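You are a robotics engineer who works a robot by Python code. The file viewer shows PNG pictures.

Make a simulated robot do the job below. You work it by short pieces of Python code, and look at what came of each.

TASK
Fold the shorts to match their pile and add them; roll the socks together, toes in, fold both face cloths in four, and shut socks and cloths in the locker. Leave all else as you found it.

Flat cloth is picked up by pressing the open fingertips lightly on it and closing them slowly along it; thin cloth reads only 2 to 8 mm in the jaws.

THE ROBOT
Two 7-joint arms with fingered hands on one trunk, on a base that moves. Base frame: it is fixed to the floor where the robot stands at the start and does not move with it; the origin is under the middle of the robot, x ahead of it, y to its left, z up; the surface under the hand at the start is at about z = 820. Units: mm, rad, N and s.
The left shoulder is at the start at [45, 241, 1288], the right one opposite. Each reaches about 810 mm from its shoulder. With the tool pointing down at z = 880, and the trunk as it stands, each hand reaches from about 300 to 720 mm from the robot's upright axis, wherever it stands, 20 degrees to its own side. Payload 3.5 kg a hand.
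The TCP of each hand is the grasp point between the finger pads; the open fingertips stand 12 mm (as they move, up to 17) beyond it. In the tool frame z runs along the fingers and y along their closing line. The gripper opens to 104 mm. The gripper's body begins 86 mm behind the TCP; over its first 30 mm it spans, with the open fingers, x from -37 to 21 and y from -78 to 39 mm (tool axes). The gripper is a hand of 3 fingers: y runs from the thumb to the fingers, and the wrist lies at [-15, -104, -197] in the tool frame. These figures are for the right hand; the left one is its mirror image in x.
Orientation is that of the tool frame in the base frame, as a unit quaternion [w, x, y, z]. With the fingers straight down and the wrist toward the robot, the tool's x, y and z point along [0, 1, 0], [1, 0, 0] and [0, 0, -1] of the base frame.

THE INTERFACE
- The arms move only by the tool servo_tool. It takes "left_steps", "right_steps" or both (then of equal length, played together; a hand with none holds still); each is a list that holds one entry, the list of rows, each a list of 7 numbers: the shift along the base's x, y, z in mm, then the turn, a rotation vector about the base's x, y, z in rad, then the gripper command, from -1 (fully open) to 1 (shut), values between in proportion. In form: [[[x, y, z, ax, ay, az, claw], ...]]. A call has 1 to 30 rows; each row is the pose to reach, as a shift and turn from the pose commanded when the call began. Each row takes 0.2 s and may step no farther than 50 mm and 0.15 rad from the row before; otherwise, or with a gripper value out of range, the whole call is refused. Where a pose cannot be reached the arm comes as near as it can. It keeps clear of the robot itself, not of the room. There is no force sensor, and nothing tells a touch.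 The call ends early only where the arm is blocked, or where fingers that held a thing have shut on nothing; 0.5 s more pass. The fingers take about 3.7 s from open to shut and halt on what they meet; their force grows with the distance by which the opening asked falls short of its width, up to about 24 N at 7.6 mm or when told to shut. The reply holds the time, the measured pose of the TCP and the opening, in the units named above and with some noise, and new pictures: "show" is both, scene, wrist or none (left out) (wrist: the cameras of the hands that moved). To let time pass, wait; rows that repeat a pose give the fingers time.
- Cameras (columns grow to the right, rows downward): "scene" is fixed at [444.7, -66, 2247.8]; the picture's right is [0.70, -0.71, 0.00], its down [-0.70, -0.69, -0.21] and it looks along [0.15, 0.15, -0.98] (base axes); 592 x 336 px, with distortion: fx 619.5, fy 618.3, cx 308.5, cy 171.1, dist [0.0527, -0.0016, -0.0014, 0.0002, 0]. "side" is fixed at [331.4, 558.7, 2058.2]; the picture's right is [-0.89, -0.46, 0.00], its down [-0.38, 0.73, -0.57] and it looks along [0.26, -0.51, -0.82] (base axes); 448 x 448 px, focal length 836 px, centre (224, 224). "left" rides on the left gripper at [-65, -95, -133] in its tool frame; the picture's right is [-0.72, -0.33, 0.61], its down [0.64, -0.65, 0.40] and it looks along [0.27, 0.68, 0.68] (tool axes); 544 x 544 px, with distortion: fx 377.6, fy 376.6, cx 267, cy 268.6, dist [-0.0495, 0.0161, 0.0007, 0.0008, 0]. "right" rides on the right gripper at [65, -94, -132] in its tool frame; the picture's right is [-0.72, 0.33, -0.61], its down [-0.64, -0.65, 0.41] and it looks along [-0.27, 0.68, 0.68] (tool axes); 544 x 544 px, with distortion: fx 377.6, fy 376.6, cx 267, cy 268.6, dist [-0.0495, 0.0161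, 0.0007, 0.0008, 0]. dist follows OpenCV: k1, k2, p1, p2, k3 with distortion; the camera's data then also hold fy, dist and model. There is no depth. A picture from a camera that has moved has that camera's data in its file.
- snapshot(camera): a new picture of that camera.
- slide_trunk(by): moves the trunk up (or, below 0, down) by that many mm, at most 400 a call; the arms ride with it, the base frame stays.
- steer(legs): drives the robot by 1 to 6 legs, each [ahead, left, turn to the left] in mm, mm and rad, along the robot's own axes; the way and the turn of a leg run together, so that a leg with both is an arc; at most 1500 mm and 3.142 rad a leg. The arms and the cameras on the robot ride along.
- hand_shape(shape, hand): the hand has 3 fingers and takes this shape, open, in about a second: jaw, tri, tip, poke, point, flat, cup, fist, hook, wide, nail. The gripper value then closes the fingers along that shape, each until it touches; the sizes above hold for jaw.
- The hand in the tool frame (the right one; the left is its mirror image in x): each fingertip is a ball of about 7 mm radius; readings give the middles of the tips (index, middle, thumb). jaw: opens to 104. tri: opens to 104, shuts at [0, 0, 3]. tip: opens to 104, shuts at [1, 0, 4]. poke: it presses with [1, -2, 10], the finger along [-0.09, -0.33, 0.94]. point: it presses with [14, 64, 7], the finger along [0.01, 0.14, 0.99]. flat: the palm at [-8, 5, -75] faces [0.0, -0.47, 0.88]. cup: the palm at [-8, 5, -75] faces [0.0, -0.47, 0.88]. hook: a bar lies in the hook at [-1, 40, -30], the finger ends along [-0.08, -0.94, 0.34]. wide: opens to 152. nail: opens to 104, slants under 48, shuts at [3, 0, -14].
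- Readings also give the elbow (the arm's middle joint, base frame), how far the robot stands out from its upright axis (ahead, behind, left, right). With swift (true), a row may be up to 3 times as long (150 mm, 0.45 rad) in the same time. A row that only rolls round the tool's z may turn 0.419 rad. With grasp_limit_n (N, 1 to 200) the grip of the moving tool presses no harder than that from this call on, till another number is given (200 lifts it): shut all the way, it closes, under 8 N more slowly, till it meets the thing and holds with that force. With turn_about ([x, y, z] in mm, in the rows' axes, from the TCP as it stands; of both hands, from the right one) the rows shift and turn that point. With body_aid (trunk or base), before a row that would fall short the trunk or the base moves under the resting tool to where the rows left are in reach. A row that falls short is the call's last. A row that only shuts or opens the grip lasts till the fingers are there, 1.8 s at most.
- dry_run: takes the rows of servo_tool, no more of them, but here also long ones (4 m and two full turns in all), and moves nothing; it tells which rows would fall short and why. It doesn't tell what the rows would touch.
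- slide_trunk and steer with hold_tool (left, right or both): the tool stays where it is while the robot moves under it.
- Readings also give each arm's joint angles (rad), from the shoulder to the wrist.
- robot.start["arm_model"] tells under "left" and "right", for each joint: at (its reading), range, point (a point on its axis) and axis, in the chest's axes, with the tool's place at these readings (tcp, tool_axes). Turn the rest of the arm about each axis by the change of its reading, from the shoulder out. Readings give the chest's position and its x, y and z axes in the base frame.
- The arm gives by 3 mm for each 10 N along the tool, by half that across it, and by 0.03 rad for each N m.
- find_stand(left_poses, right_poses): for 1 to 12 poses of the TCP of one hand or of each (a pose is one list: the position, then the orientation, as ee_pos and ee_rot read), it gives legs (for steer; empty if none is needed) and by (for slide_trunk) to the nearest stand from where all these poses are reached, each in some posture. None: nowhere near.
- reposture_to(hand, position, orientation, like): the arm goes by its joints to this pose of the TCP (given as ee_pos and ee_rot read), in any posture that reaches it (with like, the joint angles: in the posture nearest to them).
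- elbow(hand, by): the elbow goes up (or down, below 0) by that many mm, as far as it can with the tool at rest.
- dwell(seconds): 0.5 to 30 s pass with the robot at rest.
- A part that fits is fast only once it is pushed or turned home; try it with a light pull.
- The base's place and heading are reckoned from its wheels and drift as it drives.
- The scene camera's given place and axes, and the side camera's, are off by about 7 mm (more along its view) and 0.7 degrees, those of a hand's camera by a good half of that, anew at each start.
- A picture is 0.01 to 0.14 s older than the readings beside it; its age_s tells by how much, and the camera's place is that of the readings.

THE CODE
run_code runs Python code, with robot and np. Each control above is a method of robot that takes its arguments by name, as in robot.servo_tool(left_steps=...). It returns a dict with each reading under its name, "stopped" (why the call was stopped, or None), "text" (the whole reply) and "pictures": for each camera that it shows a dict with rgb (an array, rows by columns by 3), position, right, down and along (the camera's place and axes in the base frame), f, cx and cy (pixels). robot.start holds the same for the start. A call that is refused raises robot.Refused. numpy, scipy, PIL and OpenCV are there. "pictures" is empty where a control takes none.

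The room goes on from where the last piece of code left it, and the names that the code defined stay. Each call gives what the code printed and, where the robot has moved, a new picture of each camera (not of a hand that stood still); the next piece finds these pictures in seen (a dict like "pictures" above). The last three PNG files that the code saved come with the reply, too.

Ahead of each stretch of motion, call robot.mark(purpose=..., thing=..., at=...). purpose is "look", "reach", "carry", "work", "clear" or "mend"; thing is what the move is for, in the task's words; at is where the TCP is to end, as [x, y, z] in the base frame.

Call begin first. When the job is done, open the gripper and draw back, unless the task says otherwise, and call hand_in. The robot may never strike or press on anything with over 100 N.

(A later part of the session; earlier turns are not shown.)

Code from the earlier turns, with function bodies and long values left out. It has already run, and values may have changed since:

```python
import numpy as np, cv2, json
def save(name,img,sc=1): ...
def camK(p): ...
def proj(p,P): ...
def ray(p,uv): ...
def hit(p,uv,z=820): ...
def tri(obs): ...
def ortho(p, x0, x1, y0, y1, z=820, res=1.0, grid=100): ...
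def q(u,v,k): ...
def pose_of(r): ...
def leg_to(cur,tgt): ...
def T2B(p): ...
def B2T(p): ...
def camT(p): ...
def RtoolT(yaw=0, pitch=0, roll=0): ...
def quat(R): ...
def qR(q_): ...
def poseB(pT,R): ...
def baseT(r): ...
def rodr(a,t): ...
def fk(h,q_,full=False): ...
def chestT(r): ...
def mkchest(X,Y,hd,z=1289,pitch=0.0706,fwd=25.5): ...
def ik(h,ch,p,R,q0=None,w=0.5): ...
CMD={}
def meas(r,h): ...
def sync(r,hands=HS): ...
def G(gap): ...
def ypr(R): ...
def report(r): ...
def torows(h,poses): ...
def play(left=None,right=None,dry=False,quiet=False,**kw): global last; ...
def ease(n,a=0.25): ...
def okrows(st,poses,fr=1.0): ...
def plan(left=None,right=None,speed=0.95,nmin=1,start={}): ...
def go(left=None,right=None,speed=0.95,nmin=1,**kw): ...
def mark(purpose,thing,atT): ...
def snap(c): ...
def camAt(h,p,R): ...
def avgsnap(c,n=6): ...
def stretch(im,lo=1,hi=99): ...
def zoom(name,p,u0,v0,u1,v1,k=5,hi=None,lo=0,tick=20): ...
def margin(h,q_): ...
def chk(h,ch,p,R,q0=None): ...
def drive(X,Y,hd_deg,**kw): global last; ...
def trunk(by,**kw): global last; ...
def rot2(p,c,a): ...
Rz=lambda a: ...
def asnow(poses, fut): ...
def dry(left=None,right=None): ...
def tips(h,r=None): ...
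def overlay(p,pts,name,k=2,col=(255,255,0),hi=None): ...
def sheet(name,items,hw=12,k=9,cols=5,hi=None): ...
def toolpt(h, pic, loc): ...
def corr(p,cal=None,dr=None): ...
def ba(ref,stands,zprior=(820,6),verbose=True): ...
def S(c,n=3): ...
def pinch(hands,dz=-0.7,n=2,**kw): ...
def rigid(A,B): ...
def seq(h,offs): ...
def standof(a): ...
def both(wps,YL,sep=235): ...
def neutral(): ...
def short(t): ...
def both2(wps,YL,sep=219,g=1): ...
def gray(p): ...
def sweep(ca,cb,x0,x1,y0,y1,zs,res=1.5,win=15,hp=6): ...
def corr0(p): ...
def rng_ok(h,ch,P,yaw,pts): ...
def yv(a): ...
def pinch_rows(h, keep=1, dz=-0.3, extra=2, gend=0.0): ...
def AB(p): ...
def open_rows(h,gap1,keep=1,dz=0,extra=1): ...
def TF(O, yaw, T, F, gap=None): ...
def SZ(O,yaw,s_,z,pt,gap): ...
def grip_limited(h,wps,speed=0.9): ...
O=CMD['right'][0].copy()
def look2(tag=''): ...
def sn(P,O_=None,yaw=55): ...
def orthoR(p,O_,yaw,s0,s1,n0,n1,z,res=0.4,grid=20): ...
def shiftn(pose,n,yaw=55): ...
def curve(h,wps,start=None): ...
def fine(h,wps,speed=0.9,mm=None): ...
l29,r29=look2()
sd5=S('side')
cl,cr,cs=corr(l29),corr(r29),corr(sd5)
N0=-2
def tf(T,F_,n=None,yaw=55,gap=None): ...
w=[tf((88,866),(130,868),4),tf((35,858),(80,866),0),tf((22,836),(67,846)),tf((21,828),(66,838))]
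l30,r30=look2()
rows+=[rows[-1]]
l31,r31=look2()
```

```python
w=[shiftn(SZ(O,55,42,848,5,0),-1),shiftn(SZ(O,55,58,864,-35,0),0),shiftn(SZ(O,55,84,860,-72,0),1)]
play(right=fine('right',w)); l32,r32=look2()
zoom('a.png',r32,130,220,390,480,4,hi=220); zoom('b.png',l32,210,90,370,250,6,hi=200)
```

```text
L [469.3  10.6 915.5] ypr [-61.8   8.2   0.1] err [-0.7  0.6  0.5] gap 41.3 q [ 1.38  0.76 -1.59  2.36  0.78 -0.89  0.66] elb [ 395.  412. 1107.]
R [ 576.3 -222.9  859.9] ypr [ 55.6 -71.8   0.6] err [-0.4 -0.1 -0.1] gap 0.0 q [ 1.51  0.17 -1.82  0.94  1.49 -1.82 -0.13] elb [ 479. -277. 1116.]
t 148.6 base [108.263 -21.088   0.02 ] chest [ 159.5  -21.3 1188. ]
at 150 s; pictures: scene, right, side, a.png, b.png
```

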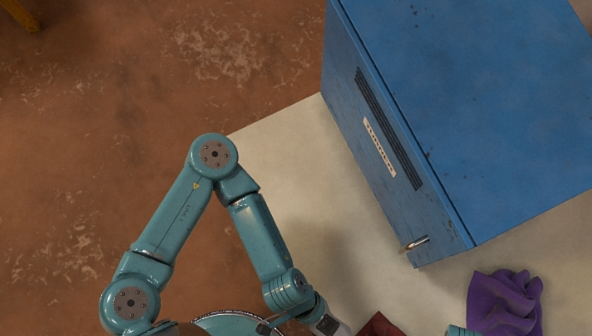

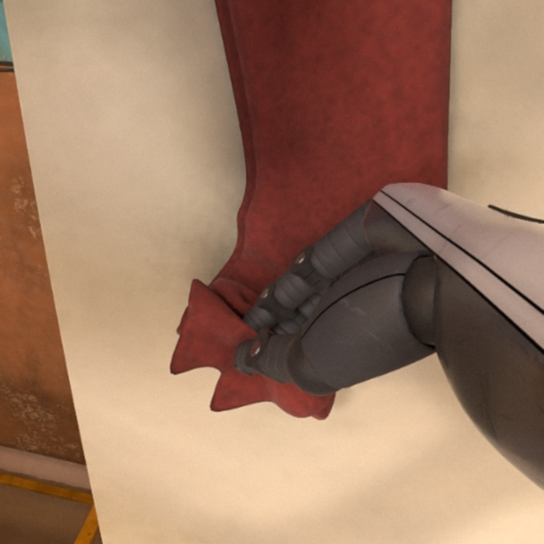

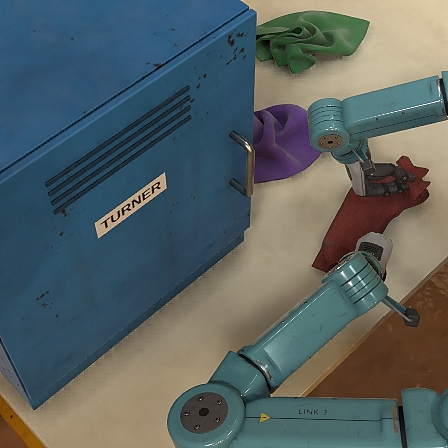

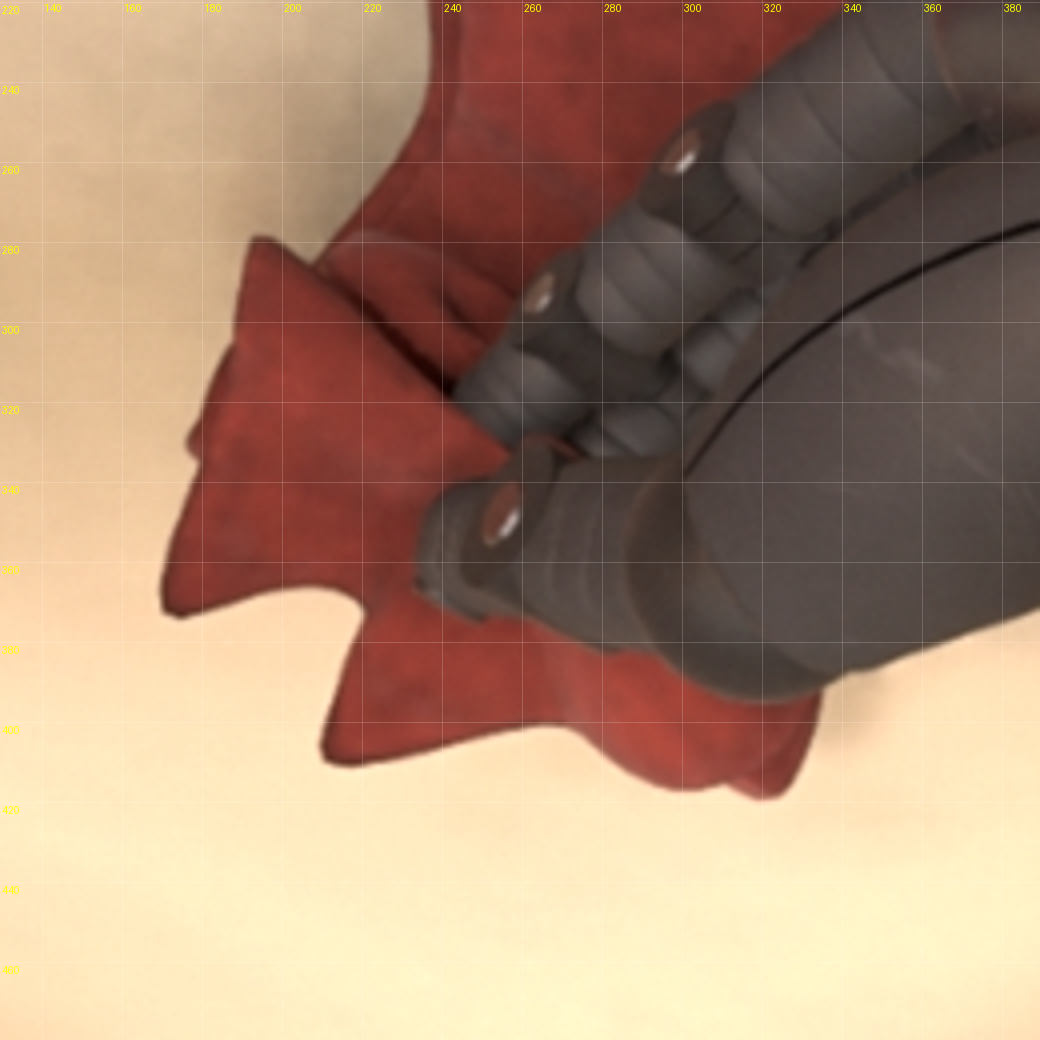

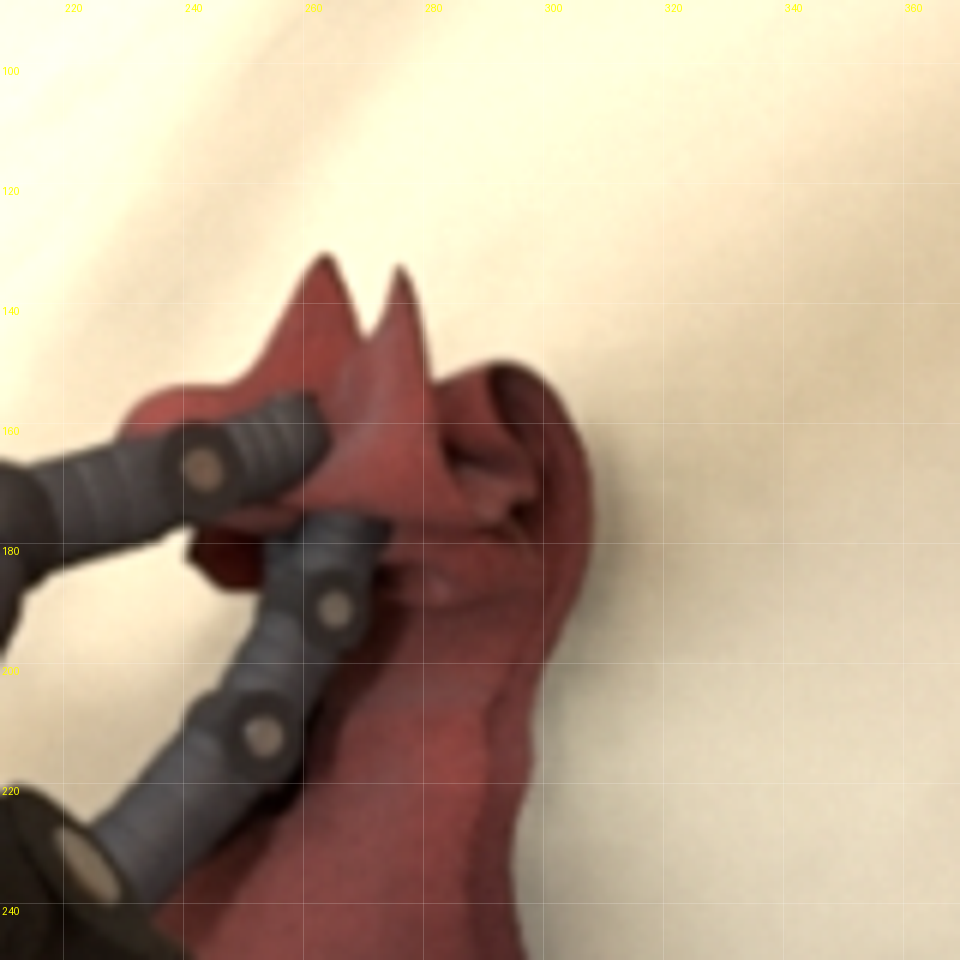

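```python
N0=1
w=[shiftn(SZ(O,55,97,853,-62,0),N0)]+[tf(T,F_) for T,F_ in[((97,852),(112,839)),((98,844),(128,838)),((102,841),(140,842)),((104,862),(146,864))]]
play(right=fine('right',w)); l33,r33=look2()
zoom('a.png',r33,110,260,390,544,3.5,hi=220); zoom('b.png',l33,200,110,360,270,6,hi=200)
sd6=S('side')
save('c.png',np.hstack([orthoR(r33,O,55,-20,260,-80,160,835,res=0.5),orthoR(sd6,O,55,-20,260,-80,160,835,res=0.5)]))
```

```text
L [469.5  10.7 915.3] ypr [-61.8   8.2   0.1] err [-0.5  0.7  0.3] gap 41.3 q [ 1.38  0.76 -1.59  2.35  0.77 -0.89  0.66] elb [ 395.  412. 1107.]
R [ 599.6 -189.1  866.3] ypr [55.   2.9  0.1] err [-0.5  0.3 -0.2] gap 28.1 q [ 1.31  1.   -1.49  1.9   1.31 -0.7  -0.04] elb [ 363. -495. 1114.]
t 152.7 base [108.263 -21.088   0.02 ] chest [ 159.4  -21.2 1188.5]
at 153 s; pictures: scene, right, side, a.png, b.png, c.png
```

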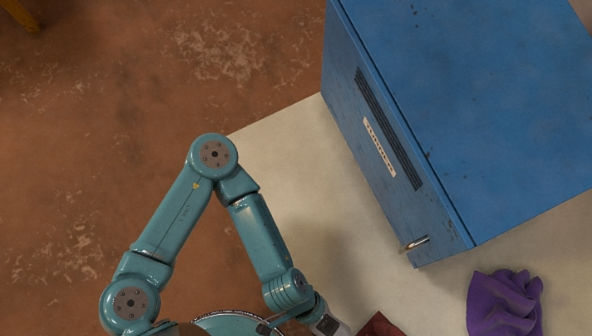

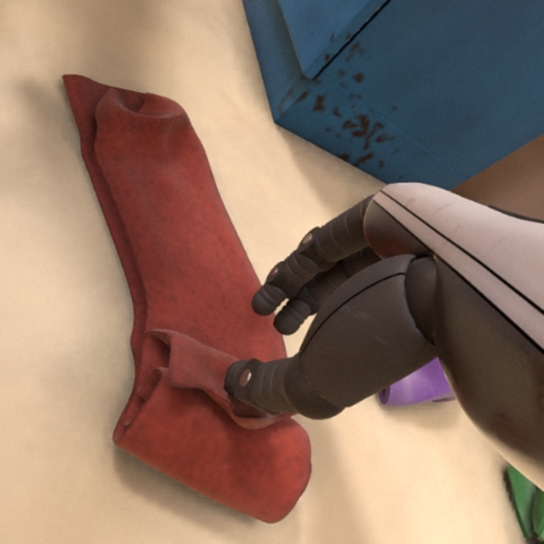

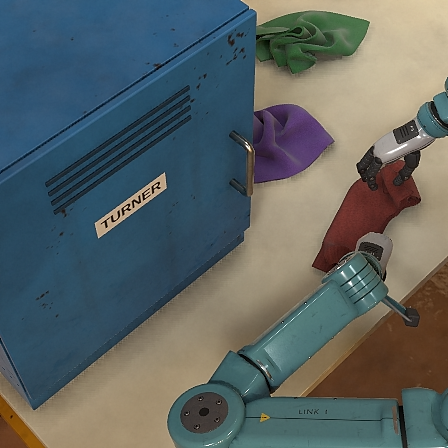

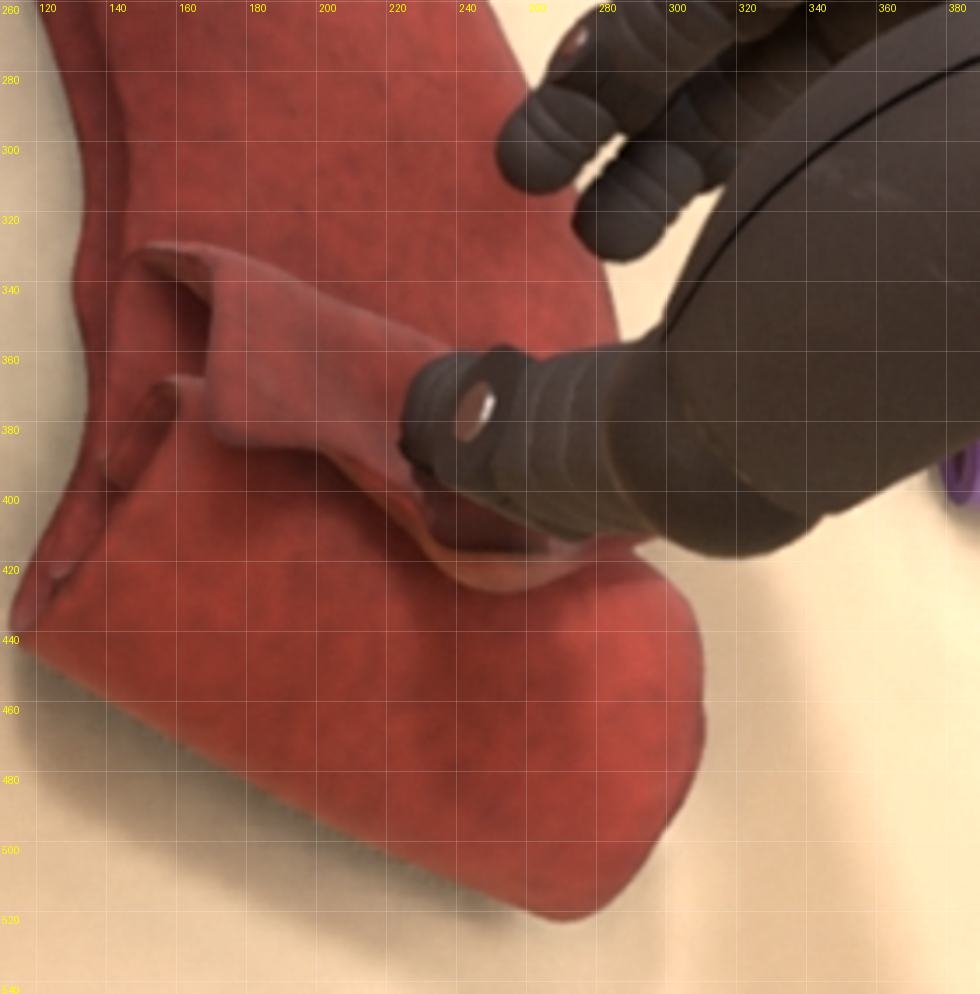

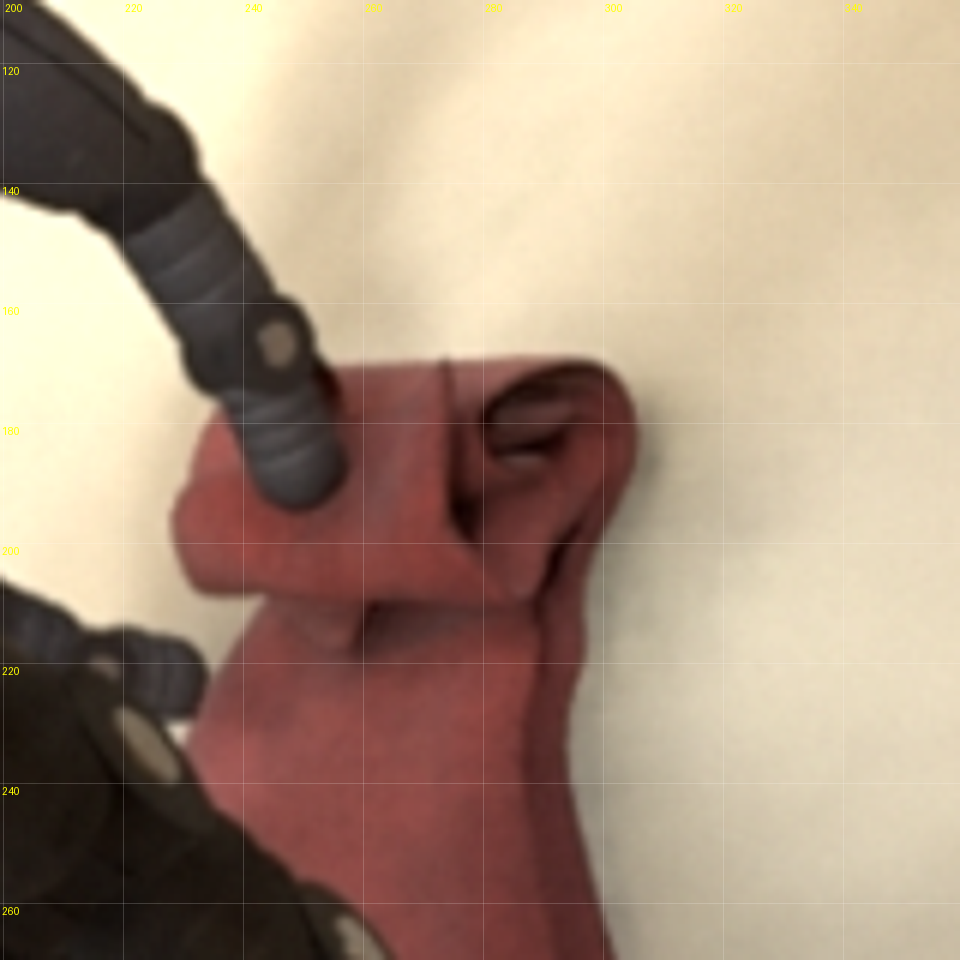

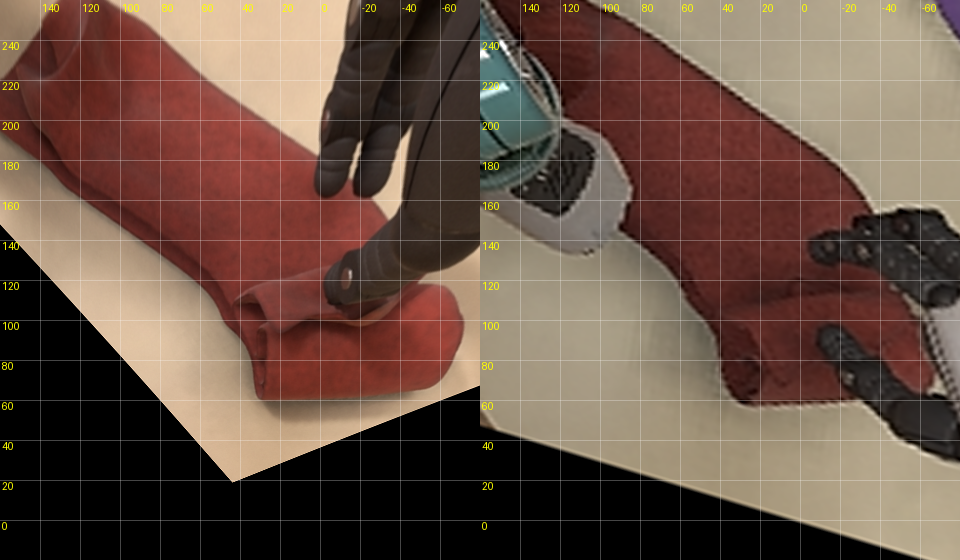

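```python
def PT_(s_,n_): return np.array([O[0],O[1],0])+yv(55)*s_+yv(145)*n_
def grasp_roll(C,yaw,Tb,Ff,zT=828.5,zF=839,half=17,gap=14,zhi=872):
    # C: centre of the roll; Tb, Ff: where thumb and fingers come down, along the rolling direction
    w=[TF(C,yaw,(Tb*0.5,zhi),(Ff*0.9,zhi+2)),TF(C,yaw,(Tb,zT+14),(Ff,zF+12)),TF(C,yaw,(Tb,zT),(Ff,zF))]
    w2=[TF(C,yaw,(-half,zT+0.5),(half,zF),gap=gap)]
    return w,w2
C0=PT_(84,-5)
w,w2=grasp_roll(C0,55,-38,48)
mark('work','socks',PT_(108,1)+[0,0,864])
play(right=fine('right',w),quiet=True)
play(right=fine('right',w2)+w2); print(np.round([sn(t) for t in tips('right')],1)); l34,r34=look2()
zoom('a.png',r34,130,220,390,480,4,hi=220); zoom('b.png',l34,200,110,360,270,6,hi=200)
```

```text
L [469.4  10.8 915.4] ypr [-61.8   8.2   0.1] err [-0.6  0.8  0.4] gap 41.3 q [ 1.38  0.76 -1.59  2.36  0.77 -0.89  0.66] elb [ 395.  412. 1107.]
R [ 581.2 -226.8  837. ] ypr [54.8 16.4  0. ] err [ 0.1  0.3 -0.4] gap 14.8 q [ 1.12  1.19 -1.51  1.9   1.64 -0.3  -0.53] elb [ 308. -527. 1109.]
t 157.8 base [108.263 -21.088   0.02 ] chest [ 159.4  -21.  1188.2]
[[ 95.2  -1.  837.3]
 [ 96.2 -15.5 837.7]
 [ 72.   -5.1 831.6]]
at 160 s; pictures: scene, right, side, a.png, b.png
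```

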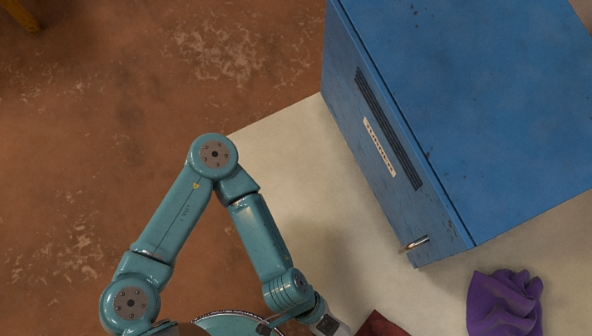

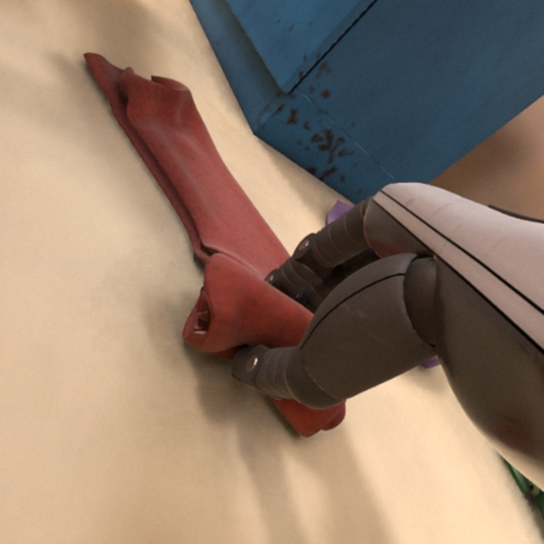

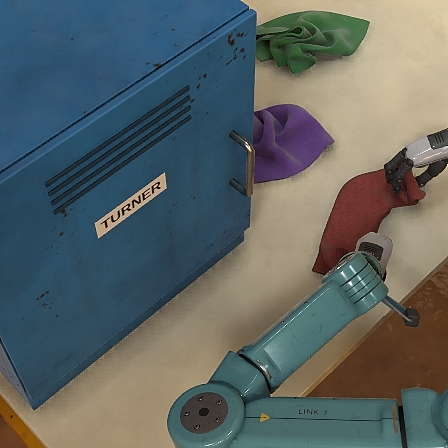

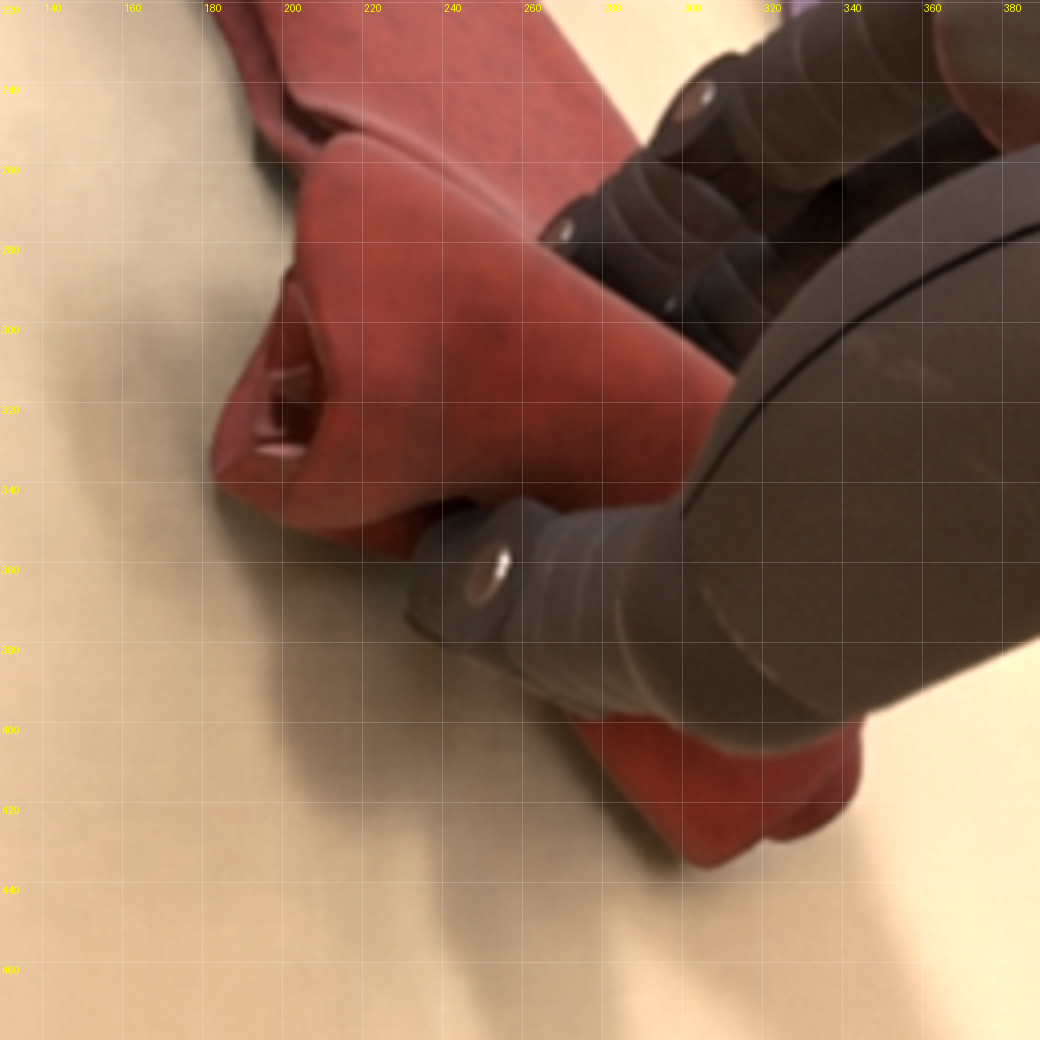

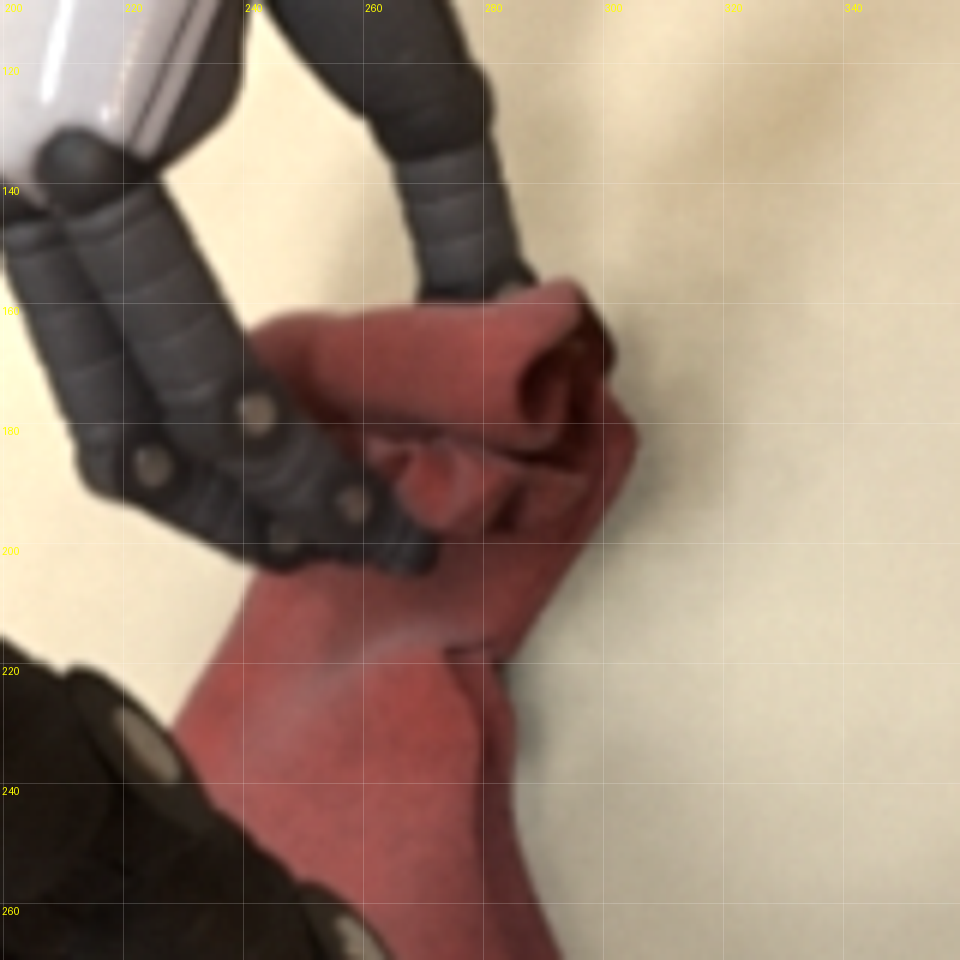

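```python
g=G(10)
w=[(PT_(86,-5)+[0,0,846],RtoolT(58,0),g),(PT_(94,-4)+[0,0,859],RtoolT(68,-36),g),(PT_(104,-1)+[0,0,861],RtoolT(82,-72),g)]
rows=fine('right',w)
lp=plan(left=[([465,70,925],RtoolT(-64,5))],nmin=len(rows))['left']
t_=play(left=lp,right=rows,dry=True)['text']
if 'every row' in t_:
    play(left=lp,right=rows); l35,r35=look2()
    zoom('a.png',r35,130,200,390,460,4,hi=220); zoom('b.png',l35,210,90,370,250,6,hi=200)
```

```text
14 every row is in reach
left fingertips at the last pose, as now bent (base frame): [[459.0, -116.0, 924.0], [476.0, -114.0, 924.0], [459.0, -59.0, 920.0]]
right fingertips at the last pose, as now bent (base frame): [[483.0, -388.0, 846.0], [498.0, -395.0, 846.0], [484.0, -397.0, 874.0]]
L [464.8  70.7 924.6] ypr [-63.8   5.4   0. ] err [-0.2  0.7 -0.4] gap 41.3 q [ 1.46  0.98 -1.61  2.41  1.01 -0.82  0.43] elb [ 356.  457. 1136.]
R [ 589.3 -207.   860.9] ypr [ 82.2 -71.9   0. ] err [-0.5  0.6 -0.1] gap 9.0 q [ 1.56  0.14 -1.92  1.19  1.37 -1.75 -0.32] elb [ 483. -271. 1129.]
t 163.1 base [108.263 -21.088   0.02 ] chest [ 159.7  -21.1 1187.3]
at 163 s; pictures: scene, right, left, side, a.png, b.png
```

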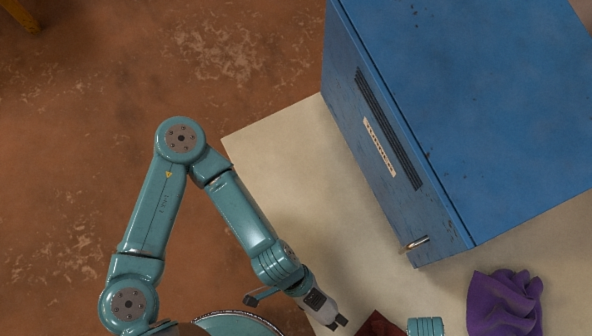

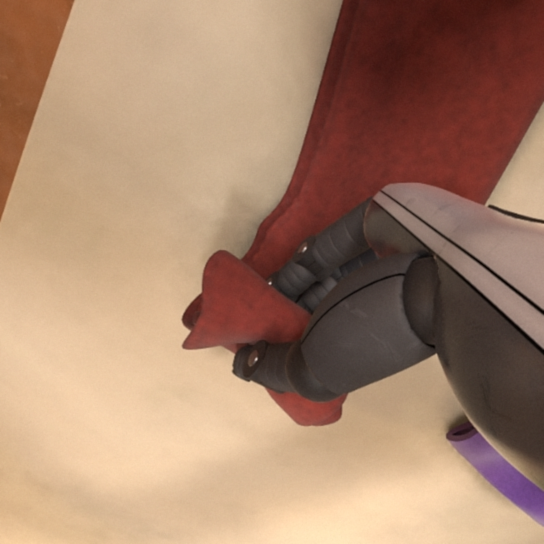

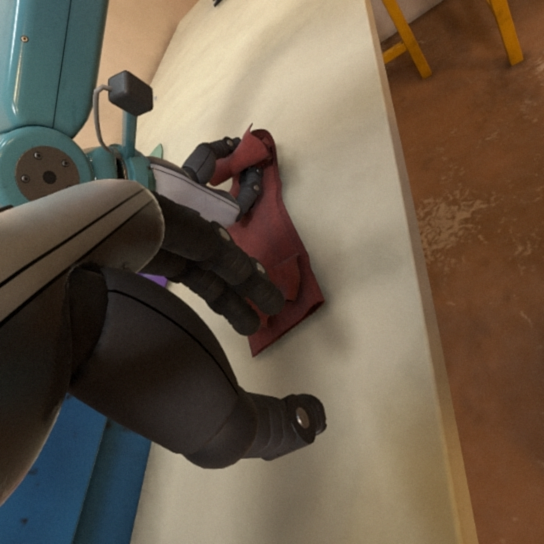

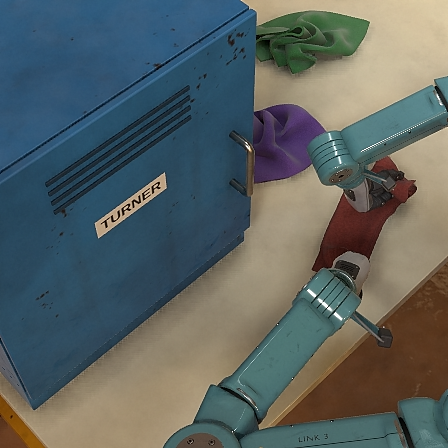

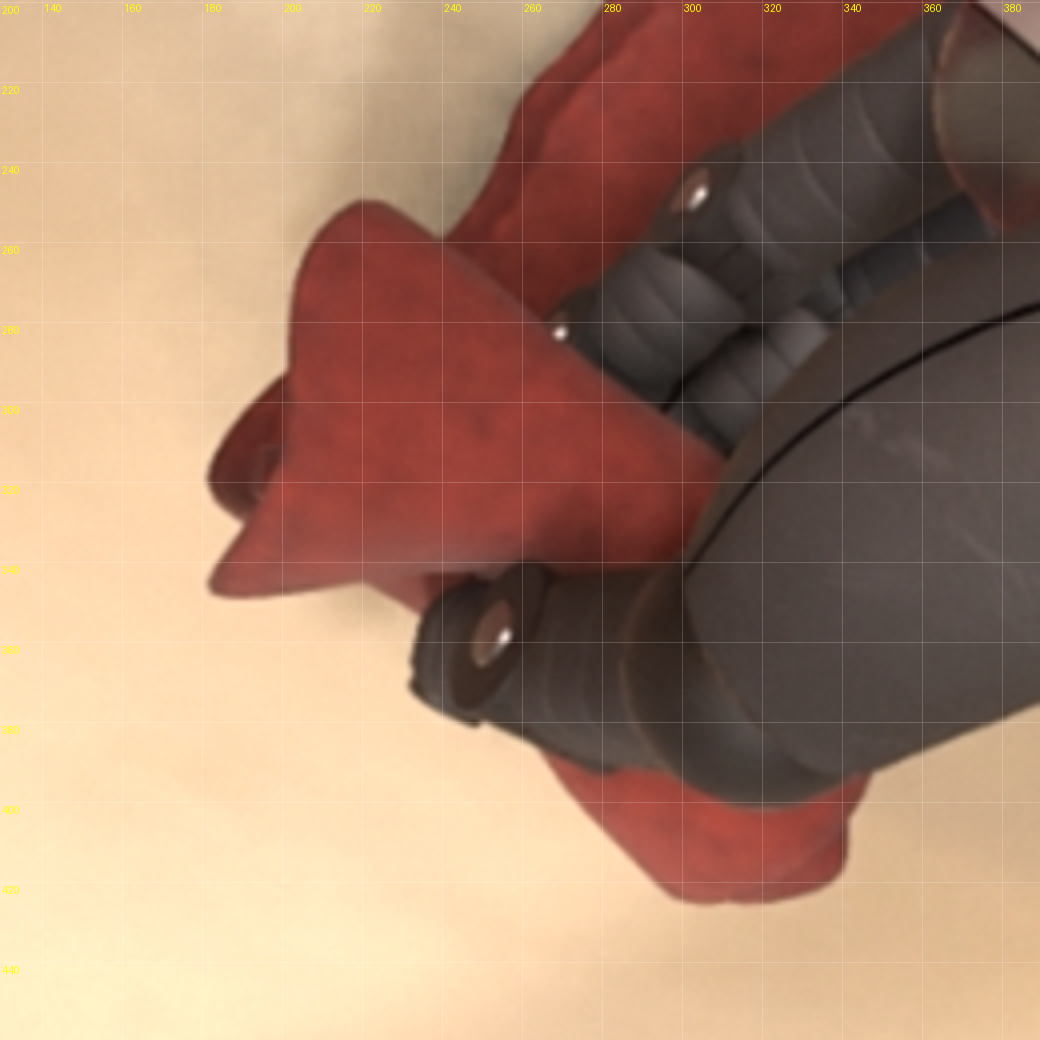

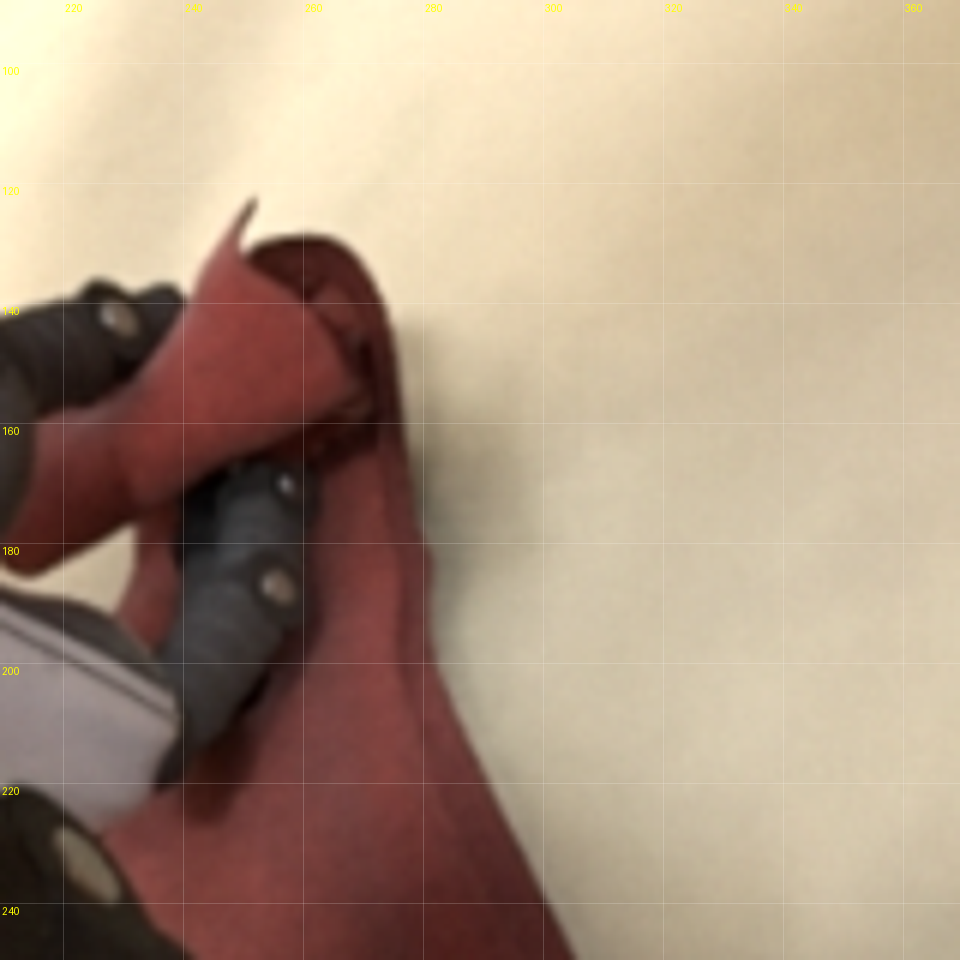

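```python
O1=CMD['right'][0].copy()
w=[(O1+yv(82)*14+[0,0,-3],RtoolT(84,-66),g)]+[TF(O1,y,T,F_) for y,T,F_ in[(85,(14,863),(36,839)),(86,(24,854),(60,837)),(88,(40,851),(80,839)),(90,(54,847),(96,843))]]
play(right=fine('right',w)); l36,r36=look2(); sd7=S('side')
zoom('a.png',r36,110,260,390,544,3.5,hi=220); zoom('b.png',l36,190,90,350,250,6,hi=200)
save('c.png',np.hstack([orthoR(r36,O1,90,-60,240,-80,140,838,res=0.5),orthoR(sd7,O1,90,-60,240,-80,140,838,res=0.5)]))
```

```text
L [464.8  70.6 924.6] ypr [-63.8   5.4   0. ] err [-0.2  0.6 -0.4] gap 41.3 q [ 1.46  0.97 -1.61  2.4   1.   -0.81  0.43] elb [ 356.  457. 1136.]
R [ 589.7 -132.3  848.6] ypr [89.7 -5.4 -0.2] err [-0.1 -0.1  0.1] gap 26.1 q [ 1.36  0.69 -1.5   1.62  1.65 -0.99 -0.74] elb [ 424. -427. 1101.]
t 166.0 base [108.263 -21.088   0.02 ] chest [ 159.3  -21.  1188.6]
at 166 s; pictures: scene, right, side, a.png, b.png, c.png
```

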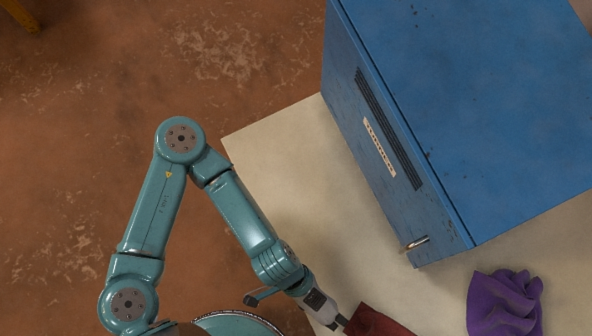

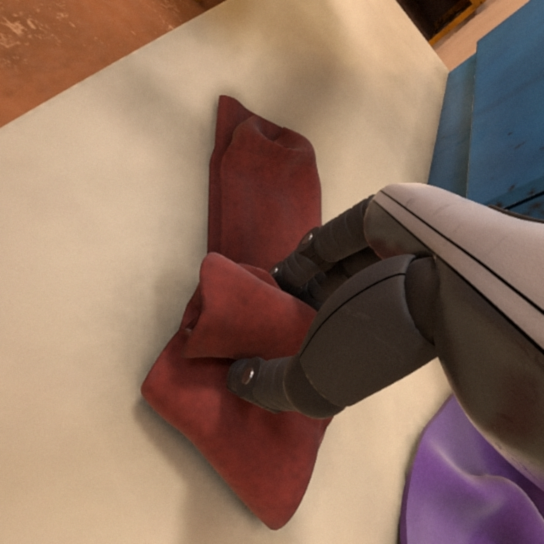

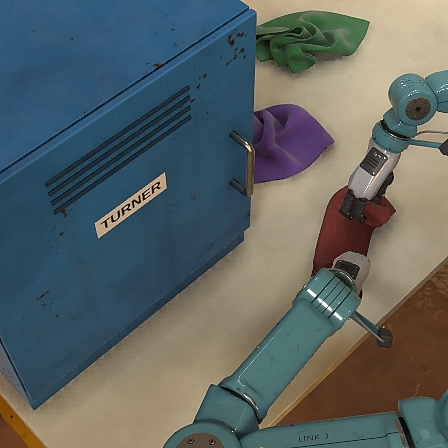

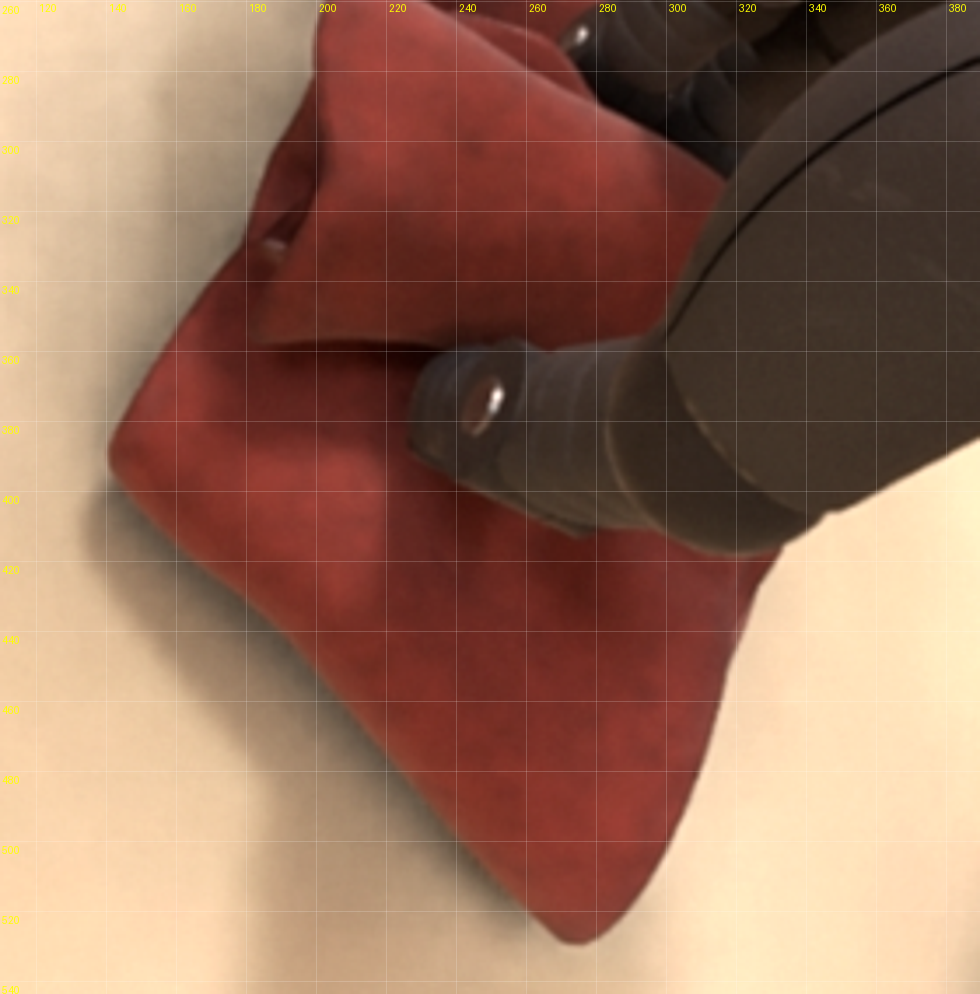

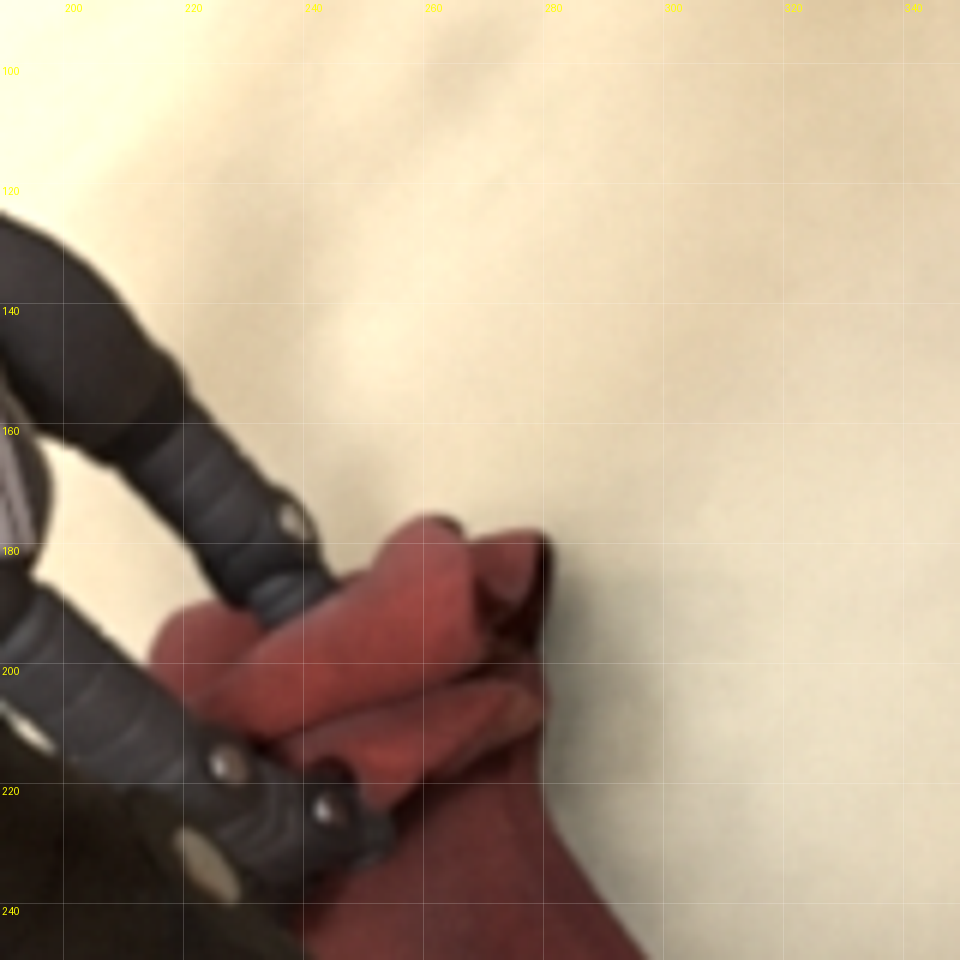

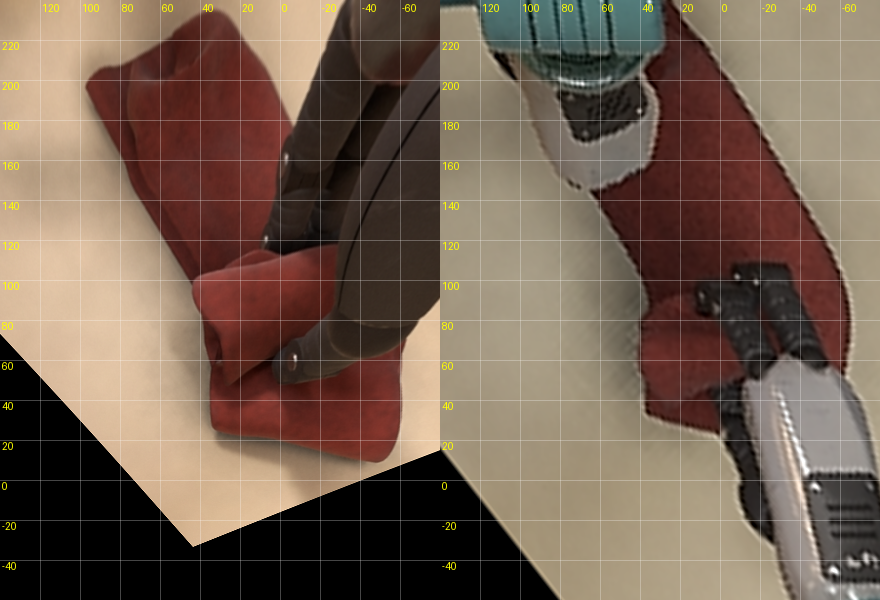

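```python
def P1_(s_,n_,z=0): return np.array([O1[0],O1[1],z])+yv(90)*s_+yv(180)*n_
g=G(10)
mark('work','socks',P1_(18,-6,861))
w=[(P1_(72,0,849),RtoolT(90,-5),g),(P1_(50,-3,862),RtoolT(96,-40),g),(P1_(20,-7,861),RtoolT(103,-72),g)]
rows=fine('right',w)
lp=plan(left=[([440,150,950],RtoolT(-64,0))],nmin=len(rows))['left']
t_=play(left=lp,right=rows,dry=True)['text']
if 'every row' in t_:
    play(left=lp,right=rows); l37,r37=look2(); sd8=S('side')
    zoom('a.png',r37,130,200,390,460,4,hi=220); zoom('b.png',l37,210,90,370,250,6,hi=200); zoom('c.png',sd8,310,150,448,290,7)
```

```text
14 every row is in reach
left fingertips at the last pose, as now bent (base frame): [[462.0, -32.0, 946.0], [478.0, -30.0, 946.0], [462.0, 26.0, 947.0]]
right fingertips at the last pose, as now bent (base frame): [[495.0, -371.0, 840.0], [512.0, -373.0, 841.0], [500.0, -383.0, 880.0]]
L [439.2 150.2 950. ] ypr [-63.9   0.1  -0.2] err [-0.8  0.2  0. ] gap 41.3 q [ 1.57  1.27 -1.58  2.5   1.35 -0.87  0.13] elb [ 284.  502. 1167.]
R [ 596.1 -187.1  860.9] ypr [103.  -71.7   0.1] err [-0.7  0.5 -0.1] gap 9.0 q [ 1.6   0.14 -1.97  1.4   1.25 -1.69 -0.44] elb [ 484. -270. 1138.]
t 169.4 base [108.263 -21.088   0.02 ] chest [ 159.7  -21.1 1187.2]
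at 170 s; pictures: scene, right, left, side, a.png, b.png, c.png
```

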